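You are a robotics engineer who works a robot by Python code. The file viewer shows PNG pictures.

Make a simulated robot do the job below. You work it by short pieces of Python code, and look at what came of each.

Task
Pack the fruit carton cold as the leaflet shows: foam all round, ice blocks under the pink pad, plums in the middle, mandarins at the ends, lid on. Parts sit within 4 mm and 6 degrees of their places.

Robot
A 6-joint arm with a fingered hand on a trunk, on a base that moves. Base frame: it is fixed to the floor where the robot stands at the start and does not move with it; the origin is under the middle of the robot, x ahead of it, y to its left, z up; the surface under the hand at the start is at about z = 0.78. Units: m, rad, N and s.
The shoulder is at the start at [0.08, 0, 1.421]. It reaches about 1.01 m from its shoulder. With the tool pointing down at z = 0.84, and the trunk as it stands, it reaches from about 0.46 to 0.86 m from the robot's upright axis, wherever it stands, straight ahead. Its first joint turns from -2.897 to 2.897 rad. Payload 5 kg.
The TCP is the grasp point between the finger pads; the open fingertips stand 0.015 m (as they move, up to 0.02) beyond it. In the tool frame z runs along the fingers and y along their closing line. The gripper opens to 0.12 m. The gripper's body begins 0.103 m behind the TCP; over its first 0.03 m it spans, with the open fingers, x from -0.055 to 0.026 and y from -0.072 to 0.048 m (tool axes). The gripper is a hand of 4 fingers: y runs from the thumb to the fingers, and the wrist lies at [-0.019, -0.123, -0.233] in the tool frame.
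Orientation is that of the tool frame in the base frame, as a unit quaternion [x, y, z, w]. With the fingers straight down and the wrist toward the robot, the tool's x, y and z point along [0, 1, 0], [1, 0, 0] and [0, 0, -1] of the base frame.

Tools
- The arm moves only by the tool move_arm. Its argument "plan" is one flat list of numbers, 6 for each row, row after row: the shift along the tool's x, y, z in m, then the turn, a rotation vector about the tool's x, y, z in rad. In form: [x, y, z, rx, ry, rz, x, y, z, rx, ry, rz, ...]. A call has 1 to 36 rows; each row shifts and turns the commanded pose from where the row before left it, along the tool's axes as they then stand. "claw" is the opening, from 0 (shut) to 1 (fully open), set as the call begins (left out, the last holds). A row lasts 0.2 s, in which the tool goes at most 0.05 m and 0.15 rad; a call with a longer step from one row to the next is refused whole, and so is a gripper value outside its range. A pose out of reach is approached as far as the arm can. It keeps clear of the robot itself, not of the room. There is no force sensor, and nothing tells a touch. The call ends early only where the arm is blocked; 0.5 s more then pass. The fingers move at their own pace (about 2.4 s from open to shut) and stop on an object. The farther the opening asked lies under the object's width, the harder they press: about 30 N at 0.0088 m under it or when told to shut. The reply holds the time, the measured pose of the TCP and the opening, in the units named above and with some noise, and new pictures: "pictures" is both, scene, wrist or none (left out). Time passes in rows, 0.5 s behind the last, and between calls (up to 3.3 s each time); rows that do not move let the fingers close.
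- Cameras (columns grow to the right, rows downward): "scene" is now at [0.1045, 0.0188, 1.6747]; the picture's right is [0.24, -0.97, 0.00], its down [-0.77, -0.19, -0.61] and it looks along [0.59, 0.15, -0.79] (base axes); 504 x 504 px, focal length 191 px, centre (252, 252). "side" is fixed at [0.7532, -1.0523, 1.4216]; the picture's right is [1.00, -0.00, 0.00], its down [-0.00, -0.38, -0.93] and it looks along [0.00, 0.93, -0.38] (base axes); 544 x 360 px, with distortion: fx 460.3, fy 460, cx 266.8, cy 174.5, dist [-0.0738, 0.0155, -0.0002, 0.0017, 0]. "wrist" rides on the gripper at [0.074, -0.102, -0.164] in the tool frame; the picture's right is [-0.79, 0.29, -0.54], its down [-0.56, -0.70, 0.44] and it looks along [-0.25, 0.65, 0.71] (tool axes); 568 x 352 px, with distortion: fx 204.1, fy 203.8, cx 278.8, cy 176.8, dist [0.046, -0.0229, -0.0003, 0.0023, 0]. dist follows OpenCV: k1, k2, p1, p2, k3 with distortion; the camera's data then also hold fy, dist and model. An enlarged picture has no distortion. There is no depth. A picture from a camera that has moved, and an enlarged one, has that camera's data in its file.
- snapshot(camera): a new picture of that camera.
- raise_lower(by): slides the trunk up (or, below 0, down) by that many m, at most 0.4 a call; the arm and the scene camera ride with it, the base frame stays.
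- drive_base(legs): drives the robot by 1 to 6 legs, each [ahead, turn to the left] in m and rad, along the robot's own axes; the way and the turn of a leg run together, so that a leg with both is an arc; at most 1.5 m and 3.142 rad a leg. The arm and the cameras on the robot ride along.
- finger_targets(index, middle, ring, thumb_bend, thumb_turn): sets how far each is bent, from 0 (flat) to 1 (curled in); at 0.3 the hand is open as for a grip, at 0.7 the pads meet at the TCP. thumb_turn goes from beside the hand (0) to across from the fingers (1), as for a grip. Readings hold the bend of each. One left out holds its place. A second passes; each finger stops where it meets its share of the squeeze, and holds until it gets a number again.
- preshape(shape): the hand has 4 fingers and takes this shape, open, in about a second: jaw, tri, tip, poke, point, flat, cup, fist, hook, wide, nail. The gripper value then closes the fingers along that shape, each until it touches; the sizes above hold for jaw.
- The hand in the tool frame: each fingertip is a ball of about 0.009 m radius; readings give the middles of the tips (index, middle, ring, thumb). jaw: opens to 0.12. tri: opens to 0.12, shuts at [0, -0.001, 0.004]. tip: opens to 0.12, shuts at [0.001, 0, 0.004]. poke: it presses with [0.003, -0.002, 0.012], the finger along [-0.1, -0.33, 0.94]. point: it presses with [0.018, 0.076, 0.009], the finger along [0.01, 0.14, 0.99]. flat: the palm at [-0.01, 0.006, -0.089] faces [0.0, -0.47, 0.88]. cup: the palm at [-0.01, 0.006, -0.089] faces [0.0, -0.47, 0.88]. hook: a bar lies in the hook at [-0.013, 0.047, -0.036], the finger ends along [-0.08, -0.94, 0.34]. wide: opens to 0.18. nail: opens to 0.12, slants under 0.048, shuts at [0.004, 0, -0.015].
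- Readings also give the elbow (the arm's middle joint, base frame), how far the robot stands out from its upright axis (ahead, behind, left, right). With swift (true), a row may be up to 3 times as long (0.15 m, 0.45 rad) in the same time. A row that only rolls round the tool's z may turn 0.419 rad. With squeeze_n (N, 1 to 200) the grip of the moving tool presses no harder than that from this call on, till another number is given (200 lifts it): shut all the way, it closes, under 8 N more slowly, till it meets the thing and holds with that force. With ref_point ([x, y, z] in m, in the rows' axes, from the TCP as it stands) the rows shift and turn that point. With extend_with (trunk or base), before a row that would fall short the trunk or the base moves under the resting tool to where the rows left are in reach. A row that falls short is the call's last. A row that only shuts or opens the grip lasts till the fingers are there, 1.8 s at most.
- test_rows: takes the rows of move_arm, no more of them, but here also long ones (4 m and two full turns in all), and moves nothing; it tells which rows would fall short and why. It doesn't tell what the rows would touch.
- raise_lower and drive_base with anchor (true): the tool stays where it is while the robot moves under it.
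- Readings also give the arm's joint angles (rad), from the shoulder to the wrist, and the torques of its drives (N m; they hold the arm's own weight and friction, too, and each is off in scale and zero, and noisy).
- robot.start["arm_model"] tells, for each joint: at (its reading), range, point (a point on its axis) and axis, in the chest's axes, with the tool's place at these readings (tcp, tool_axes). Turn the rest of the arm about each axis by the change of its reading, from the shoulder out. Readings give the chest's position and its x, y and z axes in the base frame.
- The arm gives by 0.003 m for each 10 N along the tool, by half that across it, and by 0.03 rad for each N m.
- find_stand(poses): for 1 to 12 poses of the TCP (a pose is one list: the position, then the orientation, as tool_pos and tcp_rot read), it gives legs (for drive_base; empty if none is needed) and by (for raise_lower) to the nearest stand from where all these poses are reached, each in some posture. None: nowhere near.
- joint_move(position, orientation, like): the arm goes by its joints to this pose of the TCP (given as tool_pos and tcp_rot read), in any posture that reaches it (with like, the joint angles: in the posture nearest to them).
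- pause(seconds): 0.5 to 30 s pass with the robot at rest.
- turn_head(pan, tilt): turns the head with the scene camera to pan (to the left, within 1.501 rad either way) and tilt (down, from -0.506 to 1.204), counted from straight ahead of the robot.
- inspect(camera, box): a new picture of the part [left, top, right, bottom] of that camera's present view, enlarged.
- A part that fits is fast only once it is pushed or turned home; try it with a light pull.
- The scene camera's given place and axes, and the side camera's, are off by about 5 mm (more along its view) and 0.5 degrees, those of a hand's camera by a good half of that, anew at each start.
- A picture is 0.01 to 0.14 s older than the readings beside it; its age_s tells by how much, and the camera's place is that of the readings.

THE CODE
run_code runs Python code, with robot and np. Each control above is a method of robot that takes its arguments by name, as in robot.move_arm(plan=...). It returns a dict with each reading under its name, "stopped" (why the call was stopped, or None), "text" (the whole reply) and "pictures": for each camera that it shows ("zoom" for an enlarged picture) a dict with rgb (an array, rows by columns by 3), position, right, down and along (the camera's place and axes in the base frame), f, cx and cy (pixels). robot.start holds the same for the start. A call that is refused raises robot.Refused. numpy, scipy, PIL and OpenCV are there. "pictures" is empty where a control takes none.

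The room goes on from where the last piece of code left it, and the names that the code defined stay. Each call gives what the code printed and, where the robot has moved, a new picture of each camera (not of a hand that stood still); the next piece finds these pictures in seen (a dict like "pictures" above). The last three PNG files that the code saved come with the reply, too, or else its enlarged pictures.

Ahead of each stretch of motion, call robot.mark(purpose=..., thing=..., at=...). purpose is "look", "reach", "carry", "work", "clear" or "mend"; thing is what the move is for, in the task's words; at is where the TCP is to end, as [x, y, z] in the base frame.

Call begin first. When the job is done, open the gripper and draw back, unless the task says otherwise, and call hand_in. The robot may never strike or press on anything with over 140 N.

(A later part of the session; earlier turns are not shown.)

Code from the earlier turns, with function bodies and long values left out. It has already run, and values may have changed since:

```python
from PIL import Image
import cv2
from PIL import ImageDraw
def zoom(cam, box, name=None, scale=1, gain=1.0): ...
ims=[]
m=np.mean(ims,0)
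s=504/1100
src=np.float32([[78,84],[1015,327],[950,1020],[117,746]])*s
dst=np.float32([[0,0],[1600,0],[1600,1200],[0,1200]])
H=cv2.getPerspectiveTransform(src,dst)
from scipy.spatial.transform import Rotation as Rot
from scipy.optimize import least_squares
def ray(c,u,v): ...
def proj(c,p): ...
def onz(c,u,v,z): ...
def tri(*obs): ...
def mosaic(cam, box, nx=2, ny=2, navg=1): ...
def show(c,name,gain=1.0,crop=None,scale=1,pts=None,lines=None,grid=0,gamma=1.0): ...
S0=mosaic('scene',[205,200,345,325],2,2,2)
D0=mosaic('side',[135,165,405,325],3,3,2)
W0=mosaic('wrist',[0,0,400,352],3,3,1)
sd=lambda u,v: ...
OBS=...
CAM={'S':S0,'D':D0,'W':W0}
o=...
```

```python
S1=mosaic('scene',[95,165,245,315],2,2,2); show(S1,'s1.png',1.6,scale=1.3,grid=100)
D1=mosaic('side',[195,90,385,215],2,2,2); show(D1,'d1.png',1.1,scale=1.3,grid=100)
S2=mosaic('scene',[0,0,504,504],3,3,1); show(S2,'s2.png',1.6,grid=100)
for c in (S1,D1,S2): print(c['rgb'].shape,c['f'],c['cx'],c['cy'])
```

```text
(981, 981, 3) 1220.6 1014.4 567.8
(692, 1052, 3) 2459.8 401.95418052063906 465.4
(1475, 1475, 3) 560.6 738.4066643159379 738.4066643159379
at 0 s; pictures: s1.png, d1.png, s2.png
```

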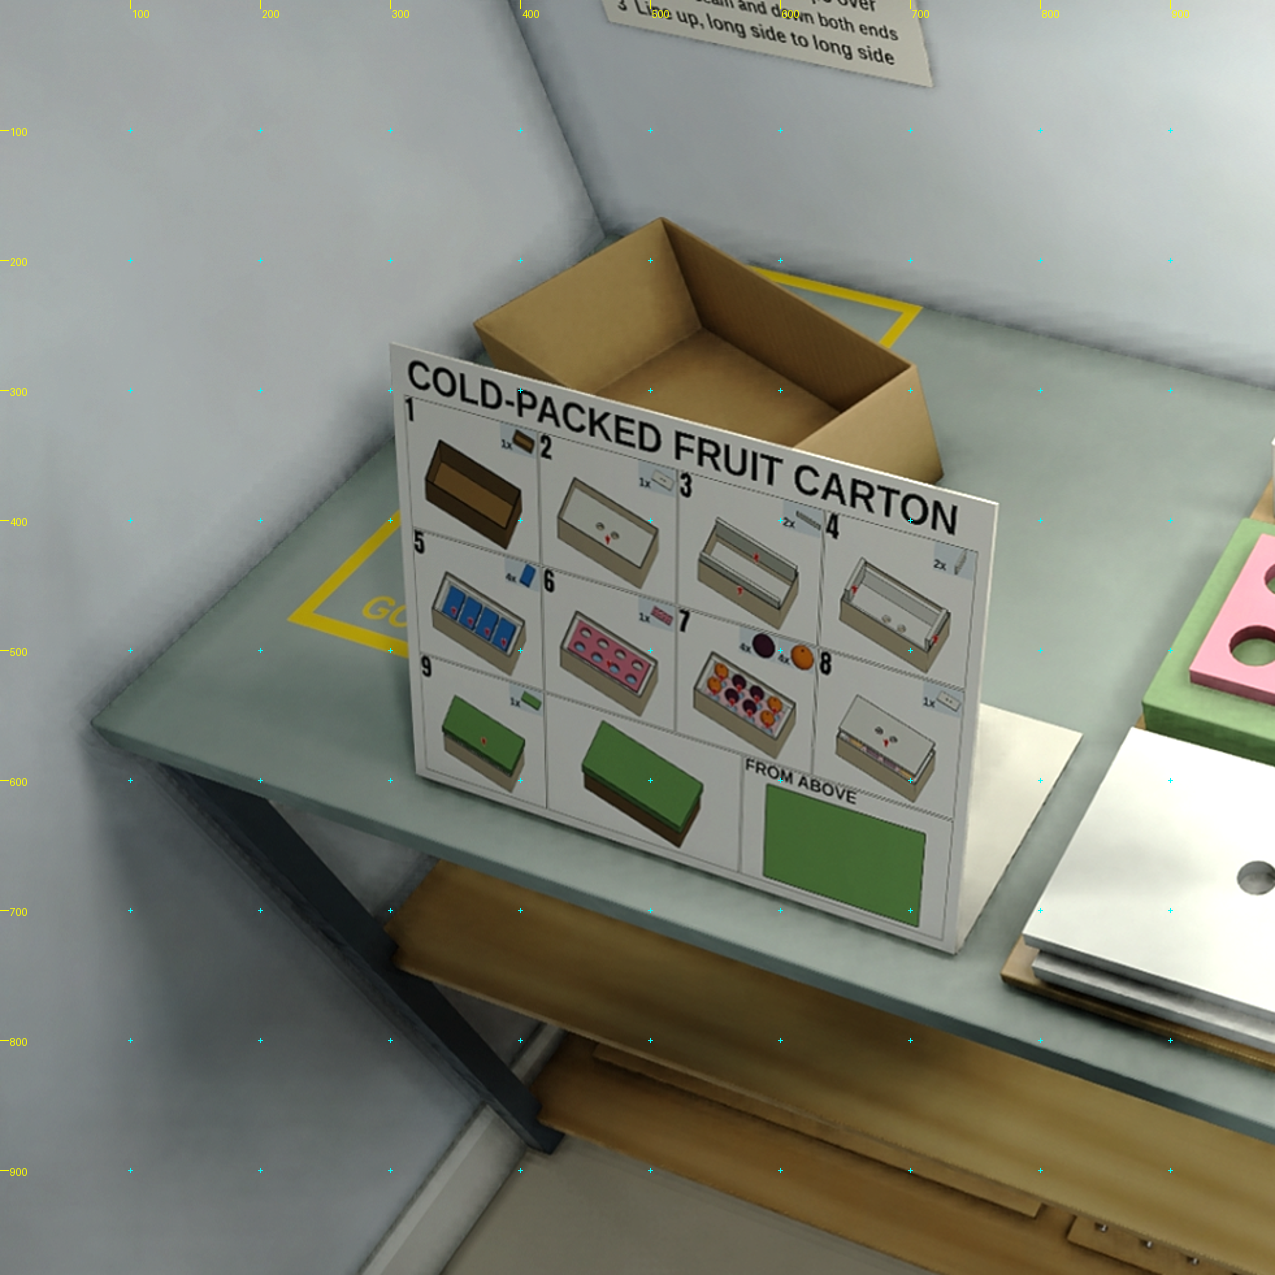

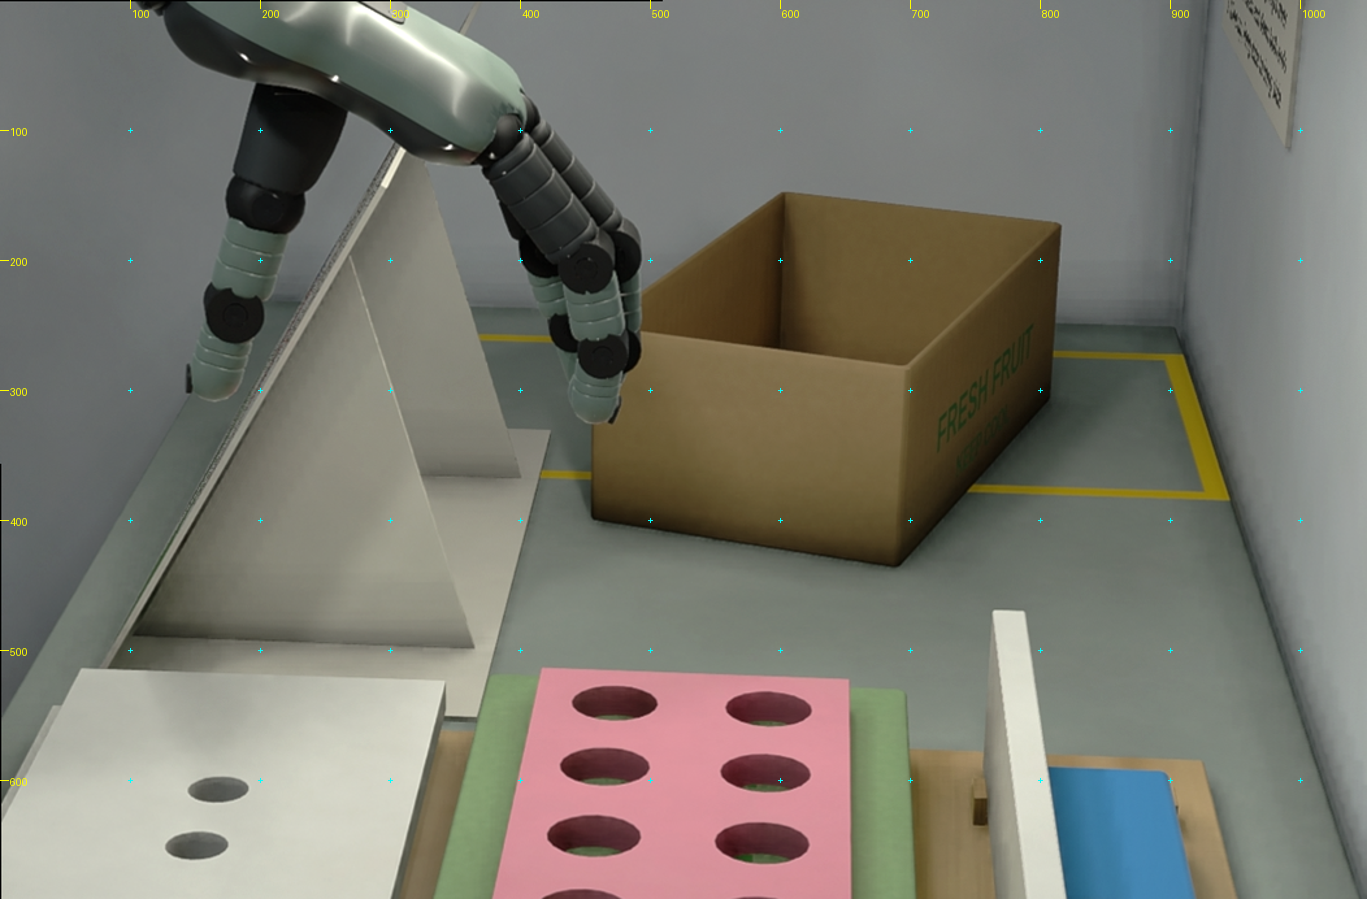

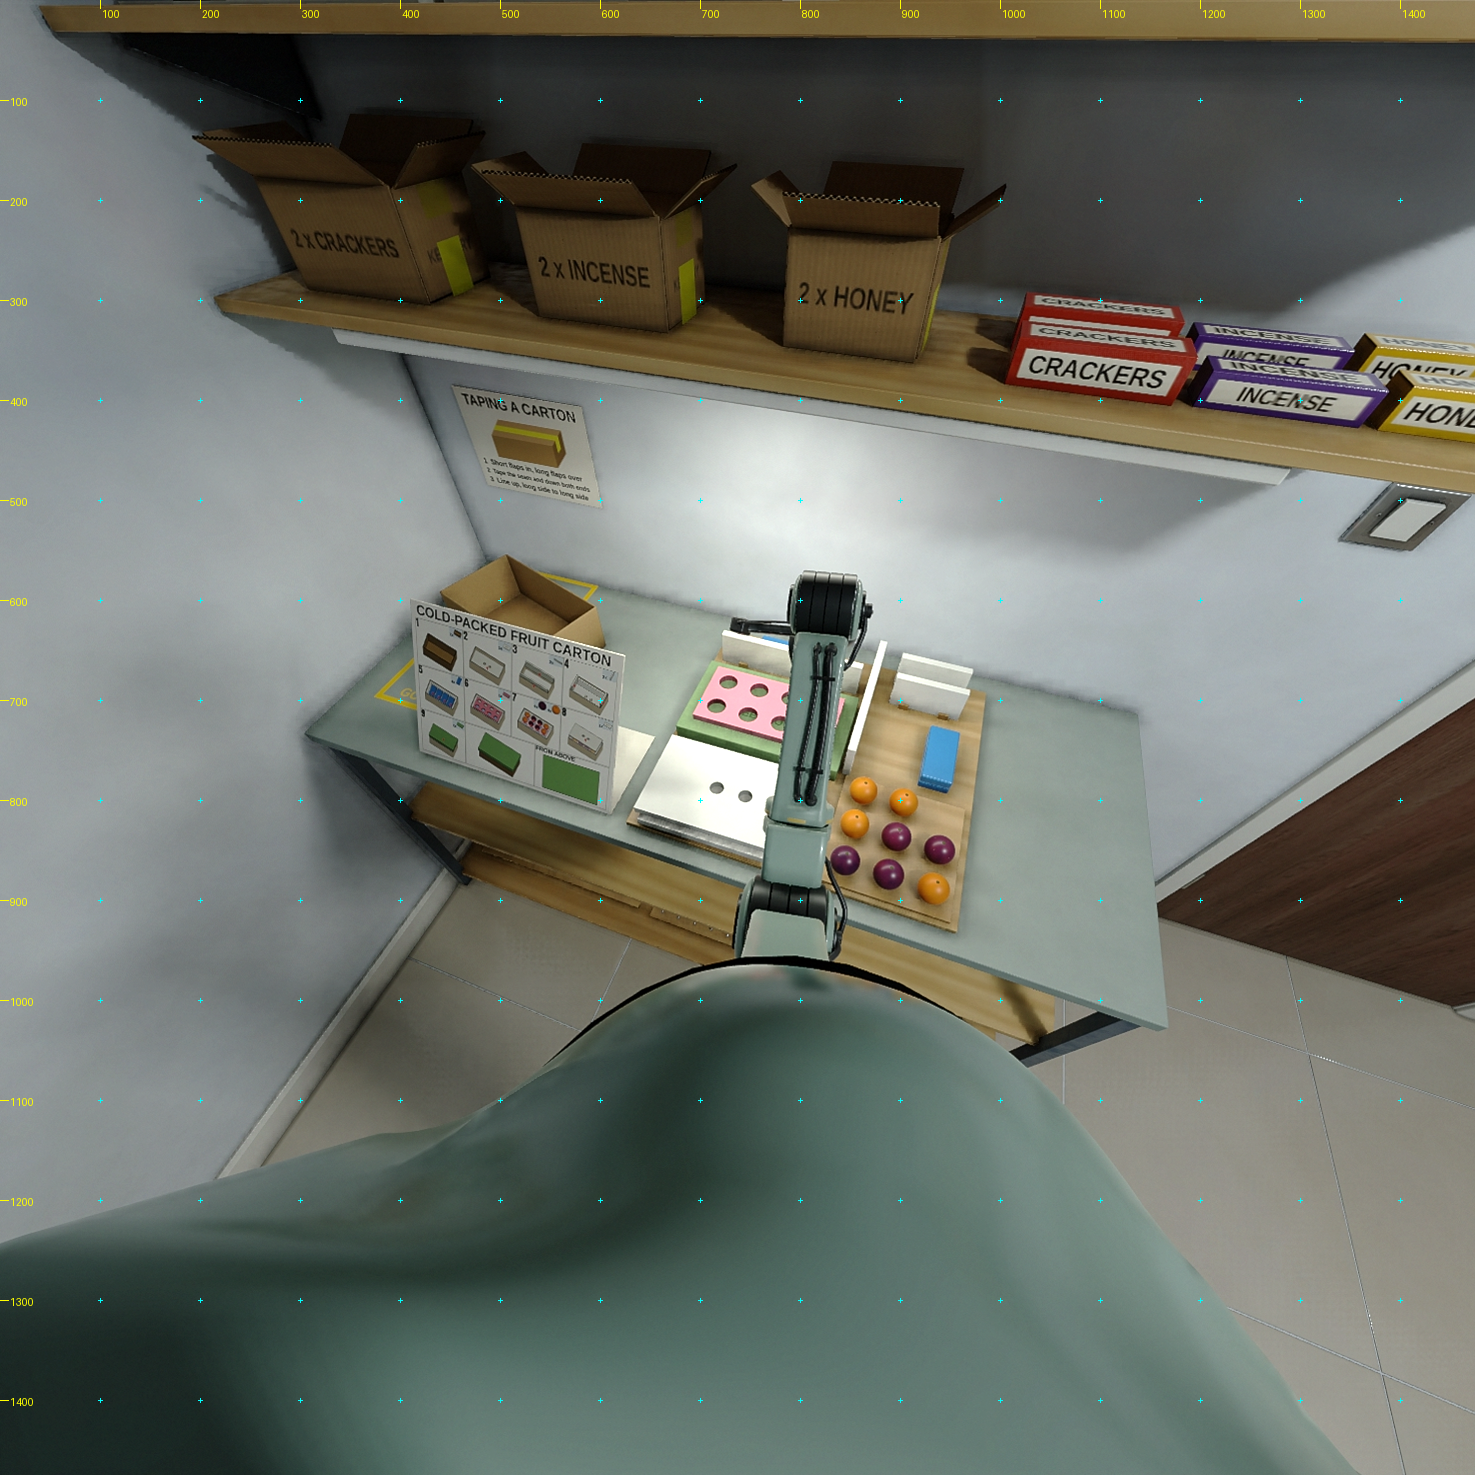

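```python
s13=lambda u,v:((u+.5)/1.3-.5,(v+.5)/1.3-.5)
def conv(cfrom,cto,uv):
    return ((uv[0]-cfrom['cx'])/cfrom['f']*cto['f']+cto['cx'],(uv[1]-cfrom['cy'])/cfrom['f']*cto['f']+cto['cy'])
a=lambda u,v:conv(S1,S0,s13(u,v)); b=lambda u,v:conv(D1,D0,s13(u,v))
OBS.update({
'c_fl':{'S':a(663,217),'D':b(1061,224)},
'c_nl':{'S':a(473,324),'D':b(783,192)},
'c_fr':{'S':a(916,365),'D':b(906,367),'W':(274,12)},
'tape_fr':{'S':a(923,307),'D':b(1229,499),'W':(393,37)},
'leaf_tr':{'S':a(997,503),'D':b(385,187)},
})
def corr(c,x):
    R=Rot.from_rotvec(x[3:6]).as_matrix(); d=dict(c)
    d['position']=c['position']+x[:3]
    for k in('right','down','along'): d[k]=R@c[k]
    return d
keys=list(OBS); cn=['S','D','W']
P0=np.array([tri(*[(CAM[c],*uv) for c,uv in OBS[k].items()])[0] for k in keys])
sig={'S':(0.004,0.006),'D':(0.004,0.006),'W':(0.0022,0.0035)}
def res(x):
    cs={n:corr(CAM[n],x[6*i:6*i+6]) for i,n in enumerate(cn)}; P=x[18:].reshape(-1,3); r=[]
    for k,p in zip(keys,P):
        for c,uv in OBS[k].items(): r+=list((proj(cs[c],p)-uv)/{'S':0.8,'D':1.2,'W':0.8}[c])
    for i,n in enumerate(cn): r+=list(x[6*i:6*i+3]/sig[n][0])+list(x[6*i+3:6*i+6]/sig[n][1])
    return np.array(r)
sol=least_squares(res,np.r_[np.zeros(18),P0.ravel()],loss='soft_l1',x_scale=0.001)
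X=sol.x; print(X[:18].reshape(3,6).round(4), np.sqrt(np.mean(sol.fun**2)))
PT=dict(zip(keys,X[18:].reshape(-1,3)))
for k in keys: print(k,PT[k].round(4))
xS,xD,xW=X[:18].reshape(3,6)
S0c,S1c,S2c=[corr(c,xS) for c in(S0,S1,S2)]; D0c,D1c=[corr(c,xD) for c in (D0,D1)]; W0c=corr(W0,xW)
print('table', [onz(S2c,*p,0.78).round(3) for p in[(306,732),(1167,1026),(1138,714),(486,560)]])
print('leaf', onz(S1c,*s13(416,773),0.782),onz(S1c,*s13(957,952),0.782))
print('stand', onz(D1c,*s13(550,430),0.782))
print('cart', onz(D1c,*s13(592,518),0.78),onz(D1c,*s13(898,566),0.78),onz(D1c,*s13(1050,402),0.78))
Ds=mosaic('side',[240,0,544,120],2,1); show(Ds,'ds.png',1.5,grid=100)
```

```text
[[ 0.0012 -0.0005 -0.0014 -0.0006 -0.0036  0.0021]
 [-0.0023 -0.0013 -0.0004 -0.0036  0.0004 -0.0009]
 [ 0.0003  0.0005  0.0005  0.0004  0.0014  0.0014]] 0.4143064190541099
pad_fl [0.9038 0.2637 0.8381]
pad_nl [0.7651 0.276  0.839 ]
pad_fr [ 0.8763 -0.0038  0.8419]
h_n1 [0.7974 0.2385 0.8389]
h_f1 [0.865  0.2317 0.8389]
h_n2 [0.7911 0.1729 0.8388]
h_f2 [0.8589 0.1661 0.839 ]
h_n3 [0.7849 0.107  0.8387]
h_f3 [0.8525 0.1006 0.839 ]
h_n4 [0.7785 0.0412 0.839 ]
h_f4 [0.8462 0.0343 0.8388]
fo_fl [0.7212 0.3053 0.8196]
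fo_nl [0.55   0.3196 0.8201]
fo_fr [0.6962 0.0047 0.82  ]
fo_h1 [0.6252 0.1898 0.8202]
fo_h2 [0.6206 0.1358 0.8204]
L1_nl [0.9684 0.2728 0.868 ]
L1_fl [0.9823 0.2718 0.8681]
L1_fr [ 0.9541 -0.0277  0.8684]
L2_nl [ 0.7326 -0.0253  0.8688]
L2_nr [ 0.7316 -0.0383  0.8685]
L2_fl [ 1.0319 -0.0557  0.8691]
L2_fr [ 1.031  -0.0678  0.8687]
E1_nl [ 0.9332 -0.0957  0.8687]
E1_fl [ 0.9467 -0.0974  0.869 ]
E1_nr [ 0.9196 -0.2344  0.8693]
E1_fr [ 0.9337 -0.2354  0.8692]
E1_nrb [ 0.9197 -0.2366  0.7931]
E2_nl [ 0.993  -0.1015  0.8684]
E2_fl [ 1.0064 -0.1033  0.869 ]
E2_nr [ 0.9794 -0.2398  0.8692]
E2_fr [ 0.9934 -0.2409  0.8692]
st1 [ 0.686  -0.0667  0.8434]
st2 [ 0.6788 -0.1385  0.8435]
st3 [ 0.6142 -0.0594  0.8432]
st4 [ 0.6072 -0.1316  0.8437]
st5 [ 0.6002 -0.203   0.844 ]
st6 [ 0.5426 -0.0524  0.8433]
st7 [ 0.5355 -0.1244  0.8437]
st8 [ 0.5285 -0.196   0.8436]
brd_nr [ 0.4796 -0.2409  0.7895]
brd_fr [ 1.0165 -0.2932  0.7895]
tray_nr [ 0.4896 -0.2294  0.7987]
tray_fr [ 0.7056 -0.2499  0.7977]
stand [0.735  0.3501 0.7809]
cart_b [0.9606 0.5506 0.7784]
c_fl [1.0866 0.8309 0.8907]
c_nl [0.9231 0.9057 0.8903]
c_fr [0.9599 0.5504 0.8925]
tape_fr [1.1613 0.6537 0.7784]
leaf_tr [0.6949 0.3556 1.0425]
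table [array([0.572, 1.04 , 0.78 ]), array([ 0.419, -0.542,  0.78 ]), array([ 1.042, -0.604,  0.78 ]), array([1.188, 0.987, 0.78 ])]
leaf [0.58643506 0.78874996 0.782     ] [0.54643304 0.36916155 0.782     ]
stand [0.77508058 0.76427348 0.782     ]
cart [0.79688184 0.62131112 0.78      ] [0.96025963 0.547973   0.78      ] [1.08506778 0.82036322 0.78      ]
at 0 s; pictures: ds.png
```

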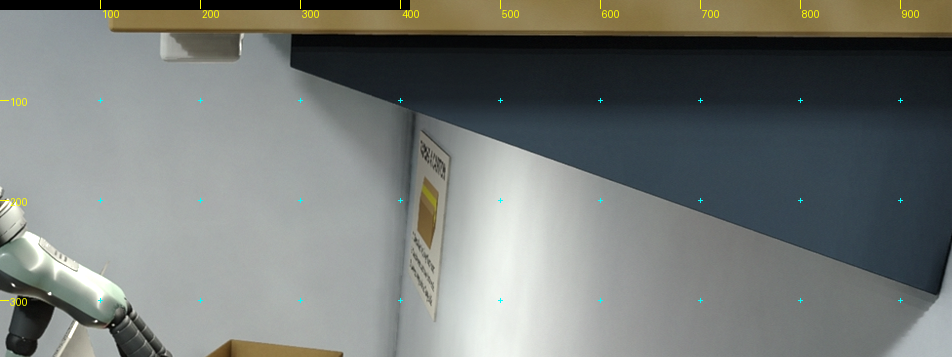

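```python
TH=np.radians(-5.6)
RU=np.array([np.cos(TH),np.sin(TH),0]);RV=np.array([-np.sin(TH),np.cos(TH),0]);RZ=np.array([0,0,1.])
RM=np.stack([RU,RV,RZ],1)
toR=lambda p:np.array(p)@RM
toB=lambda p:np.array(p)@RM.T
for k in keys: print(k,toR(PT[k]).round(4),end=' | ')
print()
print('leg foot',toR(onz(S2c,468,884,0)),toR(onz(S2c,457,882,0)))
def onplane(c,u,v,n,d):
    o,r=ray(c,u,v); return o+r*(d-o@n)/(r@n)
for uv in[(412,822),(1036,1046),(465,872)]:
    print(uv,[toR(onplane(S2c,*uv,RU,d)).round(3) for d in(0.5,0.55)])
Dsc=corr(Ds,xD)
def lineRV(obs):
    A=[];B=[]
    for c,u,v in obs:
        o,r=ray(c,u,v);n=np.cross(r,RV);A.append([n@RU,n[2]]);B.append(n@o)
    return np.linalg.lstsq(np.array(A),np.array(B),rcond=None)[0]
print('shelf',lineRV([(S2c,222,311),(S2c,1475,492),(Dsc,110,31)]))
print('lamp',lineRV([(S2c,340,343),(S2c,1282,485),(Dsc,163,61)]))
Db=mosaic('side',[0,0,300,360],2,2); show(Db,'db.png',1.8,grid=100)
```

```text
pad_fl [0.8738 0.3506 0.8381] | pad_nl [0.7346 0.3493 0.839 ] | pad_fr [0.8724 0.0817 0.8419] | h_n1 [0.7703 0.3151 0.8389] | h_f1 [0.8382 0.315  0.8389] | h_n2 [0.7705 0.2493 0.8388] | h_f2 [0.8386 0.2491 0.839 ] | h_n3 [0.7707 0.1831 0.8387] | h_f3 [0.8386 0.1833 0.839 ] | h_n4 [0.7708 0.1169 0.839 ] | h_f4 [0.8388 0.1167 0.8388] | fo_fl [0.688  0.3743 0.8196] | fo_nl [0.5161 0.3717 0.8201] | fo_fr [0.6924 0.0726 0.82  ] | fo_h1 [0.6036 0.2499 0.8202] | fo_h2 [0.6044 0.1957 0.8204] | L1_nl [0.9372 0.366  0.868 ] | L1_fl [0.9511 0.3664 0.8681] | L1_fr [0.9523 0.0656 0.8684] | L2_nl [0.7315 0.0463 0.8688] | L2_nr [0.7319 0.0333 0.8685] | L2_fl [1.0324 0.0452 0.8691] | L2_fr [1.0327 0.0331 0.8687] | E1_nl [ 0.9381 -0.0042  0.8687] | E1_fl [ 0.9517 -0.0045  0.869 ] | E1_nr [ 0.9381 -0.1436  0.8693] | E1_fr [ 0.9522 -0.1432  0.8692] | E1_nrb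 [ 0.9384 -0.1457  0.7931] | E2_nl [ 0.9981 -0.0041  0.8684] | E2_fl [ 1.0117 -0.0046  0.869 ] | E2_nr [ 0.9982 -0.1431  0.8692] | E2_fr [ 1.0122 -0.1428  0.8692] | st1 [6.892e-01 5.000e-04 8.434e-01] | st2 [ 0.6891 -0.0716  0.8435] | st3 [6.170e-01 8.000e-04 8.432e-01] | st4 [ 0.6172 -0.0717  0.8437] | st5 [ 0.6172 -0.1434  0.844 ] | st6 [5.452e-01 8.000e-04 8.433e-01] | st7 [ 0.5451 -0.0716  0.8437] | st8 [ 0.5451 -0.1435  0.8436] | brd_nr [ 0.5008 -0.193   0.7895] | brd_fr [ 1.0403 -0.1926  0.7895] | tray_nr [ 0.5097 -0.1805  0.7987] | tray_fr [ 0.7267 -0.1798  0.7977] | stand [0.6973 0.4202 0.7809] | cart_b [0.9023 0.6417 0.7784] | c_fl [1.0004 0.933  0.8907] | c_nl [0.8303 0.9915 0.8903] | c_fr [0.9016 0.6415 0.8925] | tape_fr [1.092  0.7639 0.7784] | leaf_tr [0.6569 0.4217 1.0425] | 
leg foot [0.48545942 1.06666041 0.        ] [ 4.79234436e-01  1.10324547e+00 -2.22044605e-16]
(412, 822) [array([0.5  , 1.095, 0.353]), array([0.55 , 1.229, 0.187])]
(1036, 1046) [array([ 0.5  , -0.475,  0.386]), array([ 0.55 , -0.539,  0.223])]
(465, 872) [array([0.5  , 1.059, 0.065]), array([ 0.55 ,  1.189, -0.138])]
shelf [0.79847852 1.40258909]
lamp [0.80451246 1.38078933]
at 0 s; pictures: db.png
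```

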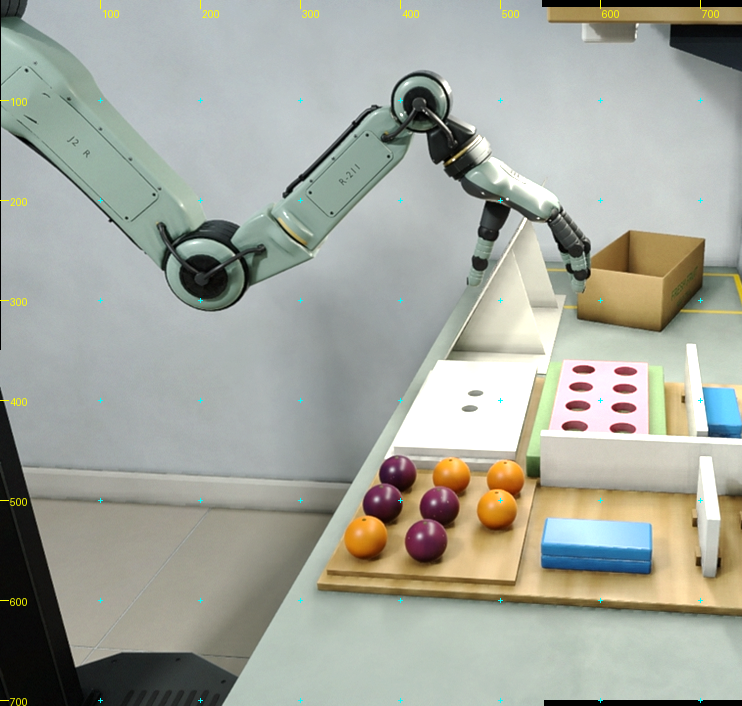

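```python
Dz=corr(mosaic('side',[240,180,340,255],2,2,3),xD); show(Dz,'dz.png',1.2,scale=2,grid=50)
Wz=corr(mosaic('wrist',[70,90,300,290],2,3,2),xW); show(Wz,'wz.png',1.3,scale=1,grid=100)
Sz=corr(mosaic('scene',[222,208,302,288],1,1,4),xS); show(Sz,'sz.png',1.4,scale=2.5,grid=50)
```

```text
at 0 s; pictures: dz.png, wz.png, sz.png
```

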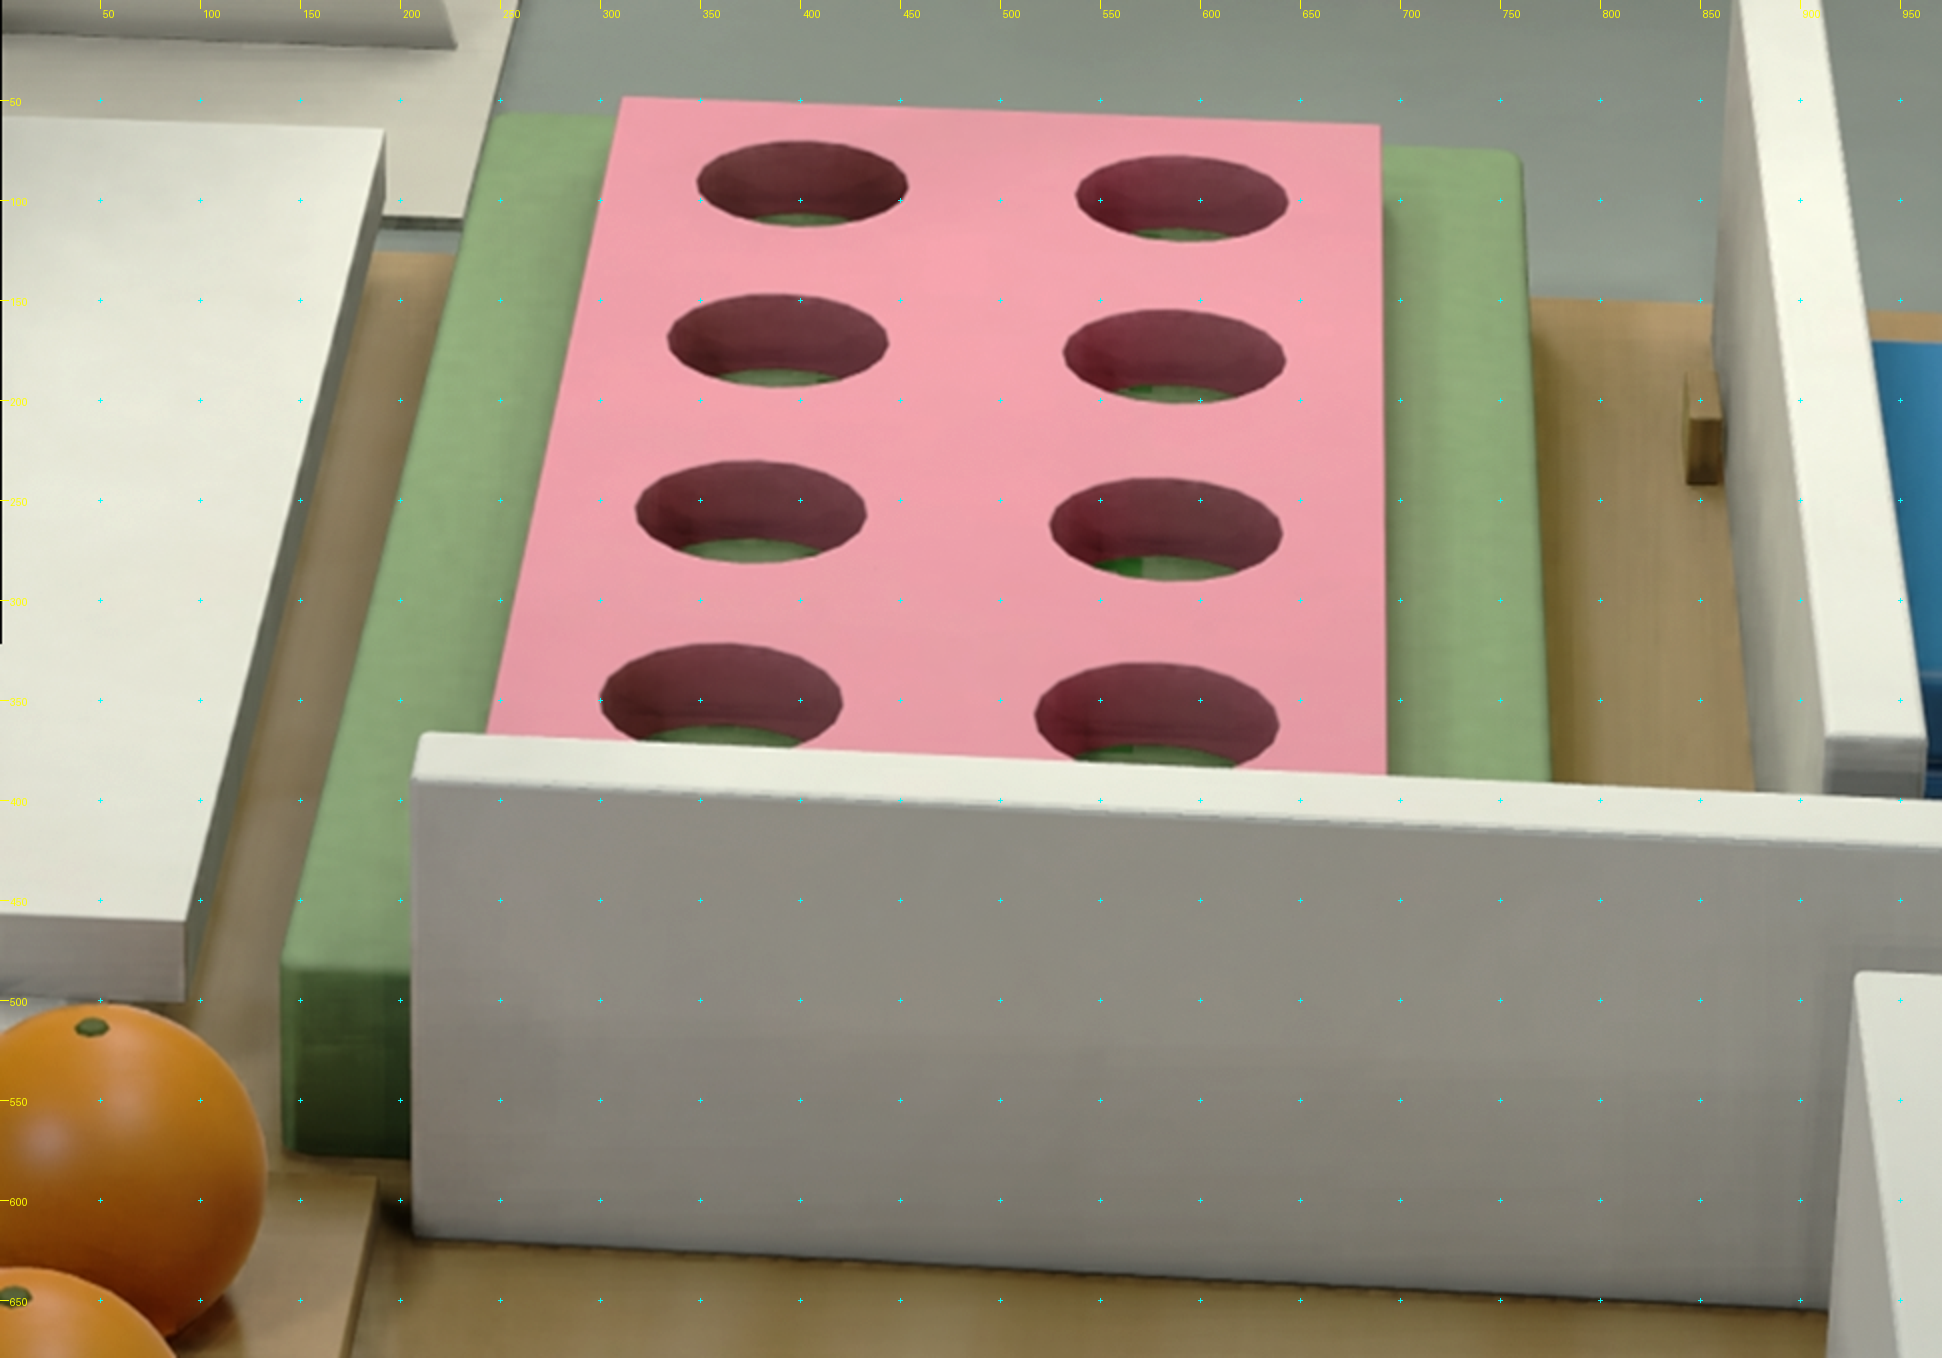

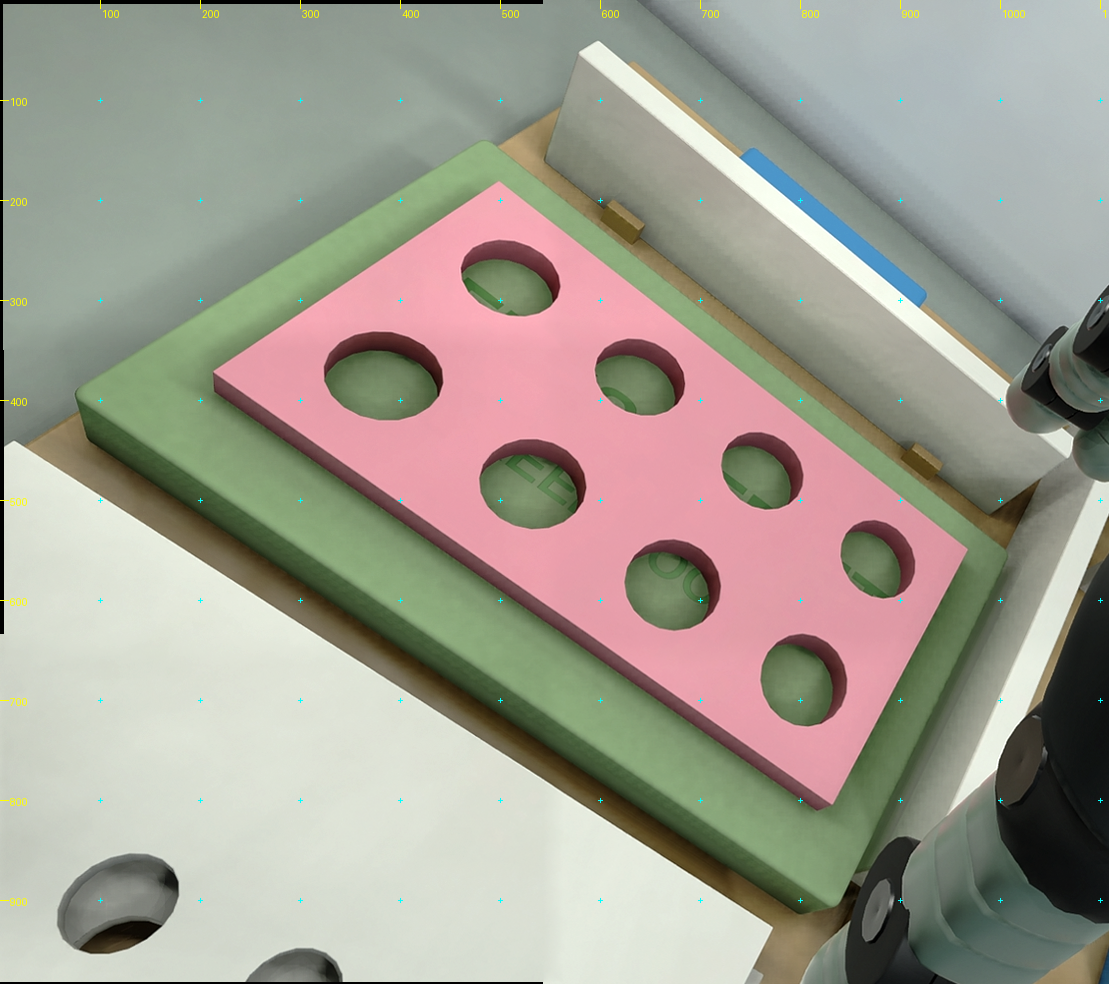

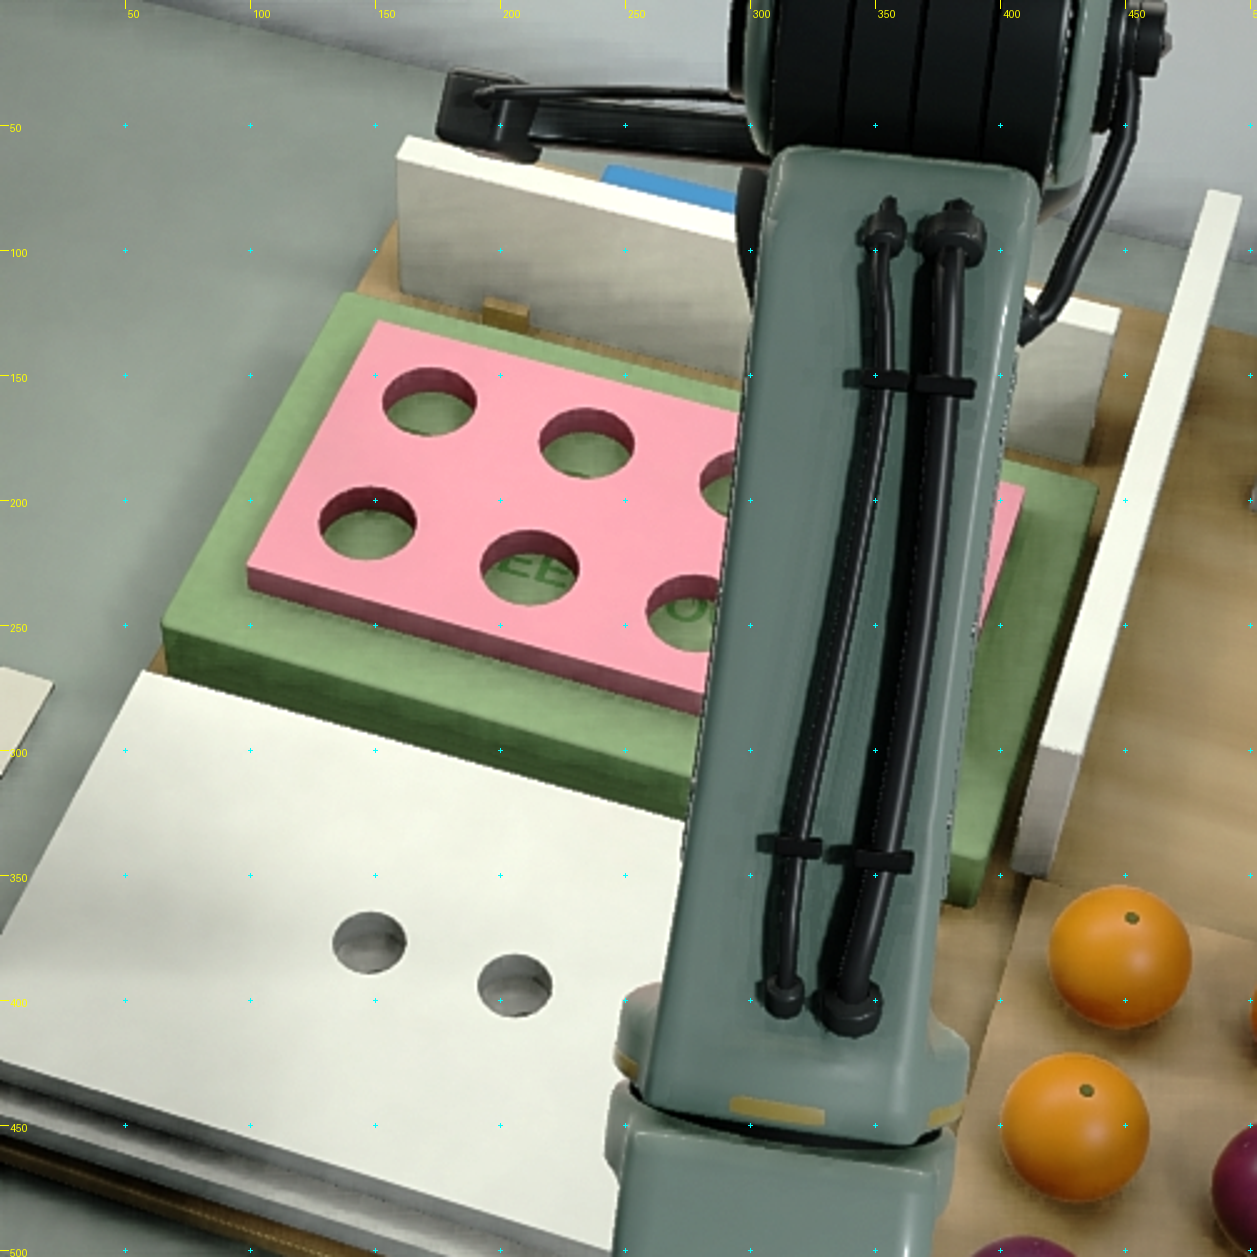

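```python
np.set_printoptions(suppress=True,precision=4,linewidth=160)
sc=lambda s:(lambda u,v:((u+.5)/s-.5,(v+.5)/s-.5))
d2=sc(2);s25=sc(2.5)
for nm,obs in {'lid_nl':[(Dz,*d2(494,113)),(Wz,73,392),(Sz,*s25(160,620))],
 'lid_fl':[(Dz,*d2(1523,149)),(Wz,486,138),(Sz,*s25(345,290))],
 'lid_nr':[(Dz,*d2(279,963)),(Sz,*s25(987,860))],
 'lid_nrb':[(Dz,*d2(281,1152)),(Sz,*s25(974,908))],
 'lid_fr':[(Wz,1009,550),(Sz,*s25(1101,481))],
 'pad_nlb':[(Wz,215,391),(Sz,*s25(248,587))],
 'pad_nl':[(Wz,213,371),(Sz,*s25(247,567)),(Dz,*d2(622,96))],
 'ice_fl':[(Wz,751,145),(Sz,*s25(608,164)),(D0c,1297,213)],
 'L1_nlb':[(Wz,544,160),(Sz,*s25(399,290))],
 'iceA_nr':[(S0c,*sd(1246,745)),(D0c,719,676)],
 'iceA_fr':[(S0c,*sd(1273,567)),(D0c,1051,694)],
 'iceA_fl':[(S0c,*sd(1170,544)),(D0c,1049,617)],
 'iceA_nl':[(S0c,*sd(1135,717)),(D0c,733,601)],
 'iceA_nrb':[(S0c,*sd(1232,783)),(D0c,719,755)],
 'foam_frb':[(D0c,642,430),(Wz,0,0)][:1]*1+[(D0c,642,430)],
 }.items():
    try:
        p,e=tri(*obs); print(nm,toR(p),e*1000)
    except Exception as ex: pass
print('pad hole',np.linalg.norm(onz(Dz,*d2(667,340),.839)-onz(Dz,*d2(889,342),.839)))
print('foam hole',np.linalg.norm(onz(D0c,497,229,.82)-onz(D0c,548,230,.82)),np.linalg.norm(onz(Sz,*s25(333,942),.82)-onz(Sz,*s25(407,942),.82)))
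print('foam nr',toR(onz(D0c,279,389,.82)),'frb',toR(onplane(D0c,642,430,RV,0.0726)),'lower',toR(onz(D0c,250,425,.805)))
print('fruit dia',(259-130)/D0c['f']*((PT['st8']-[0,0,.024]-D0c['position'])@D0c['along']))
print('iceB',toR(onz(D0c,1321,324,.826)),toR(onz(Wz,929,296,.826)))
```

```text
lid_nl [0.7088 0.376  0.824 ] [0.9038 0.1538 1.0433]
lid_fl [0.9003 0.3762 0.8233] [0.4319 0.3517 0.0818]
lid_nr [0.709  0.054  0.8247] [0.1006 0.1006]
lid_nrb [0.7092 0.0542 0.7922] [0.6516 0.6516]
lid_fr [0.9048 0.0552 0.8209] [0.2727 0.2727]
pad_nlb [0.7347 0.3501 0.8262] [0.5169 0.5169]
pad_nl [0.7347 0.3502 0.839 ] [0.4296 0.3675 0.1319]
ice_fl [1.011  0.2973 0.8245] [0.607  0.7397 1.0682]
L1_nlb [0.9328 0.3644 0.7968] [0.5619 0.5619]
iceA_nr [ 0.7527 -0.1459  0.8281] [0.2714 0.2714]
iceA_fr [ 0.8786 -0.1456  0.8274] [0.5711 0.5711]
iceA_fl [ 0.8783 -0.0902  0.8245] [0.5228 0.5228]
iceA_nl [ 0.7524 -0.09    0.8251] [0.7318 0.7318]
iceA_nrb [ 0.7526 -0.1489  0.7936] [0.0744 0.0744]
foam_frb [ 0.7905 -0.5807  1.1897] [0. 0.]
pad hole 0.03811730850334683
foam hole 0.027112208979968265 0.02602547280205971
foam nr [0.5208 0.0709 0.82  ] frb [0.6918 0.0726 0.8062] lower [0.5082 0.0623 0.805 ]
fruit dia 0.05055587266953729
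iceB [1.0115 0.1701 0.826 ] [1.0084 0.1695 0.826 ]
at 0 s; pictures: none, as the robot has not moved
```

```python
Hs=corr(mosaic('side',[170,25,300,160],2,2,3),xD)
def T_of(r):
    T=np.eye(4);T[:3,:3]=Rot.from_quat(r['tcp_rot']).as_matrix();T[:3,3]=r['tool_pos'];return T
ap=lambda T,p:np.array(p)@T[:3,:3].T+T[:3,3]
T0=T_of(robot.start)
show(Hs,'hand.png',1.5,scale=1.6,grid=50,pts=list(ap(T0,robot.start['fingertips']))+[ap(T0,[-0.019,-0.123,-0.233]),ap(T0,[0,0,0]),ap(T0,[0.074,-0.102,-0.164])])
Hw=mosaic('wrist',[220,100,568,352],2,2,1); show(Hw,'handw.png',1.8,grid=100,pts=list(ap(T0,robot.start['fingertips']))+[ap(T0,[0,0,0])])
print(robot.start['text'])
```

```text
clock: 0.0
tool_pos: [0.7117, 0.0649, 1.054]
tcp_rot: [0.707, 0.707, 0.0, 0.0]
gripper_width: 0.1194
shape: jaw
bend: [0.3, 0.3, 0.3, 0.3, 0.97]
fingertips: [[0.0075, 0.0664, 0.0038], [-0.0131, 0.069, 0.0051], [-0.0359, 0.07, -0.0001], [0.0, -0.0689, 0.0005]]
joint angles: [-0.089, 0.515, 0.0, 1.799, -0.054, -1.67, 0.066]
joint torques: [0.92, 22.24, -0.5, 7.22, -0.19, 1.51, 0.53]
elbow: [0.3126, 0.0182, 1.0875]
trunk travel left (down, up): [-0.7, 0.14]
robot x, y, heading: [0.0009, -0.0053, 0.001]
stands out: [0.804, 0.296, 0.338, 0.338]
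chest position: [-0.0008, -0.0001, 1.4202]
chest axes: [[1.0, 0.0, -0.0001], [0.0, 1.0, 0.0], [0.0001, 0.0, 1.0]]
head pan, tilt: [0.248, 0.916]
at 0 s; pictures: hand.png, handw.png
```

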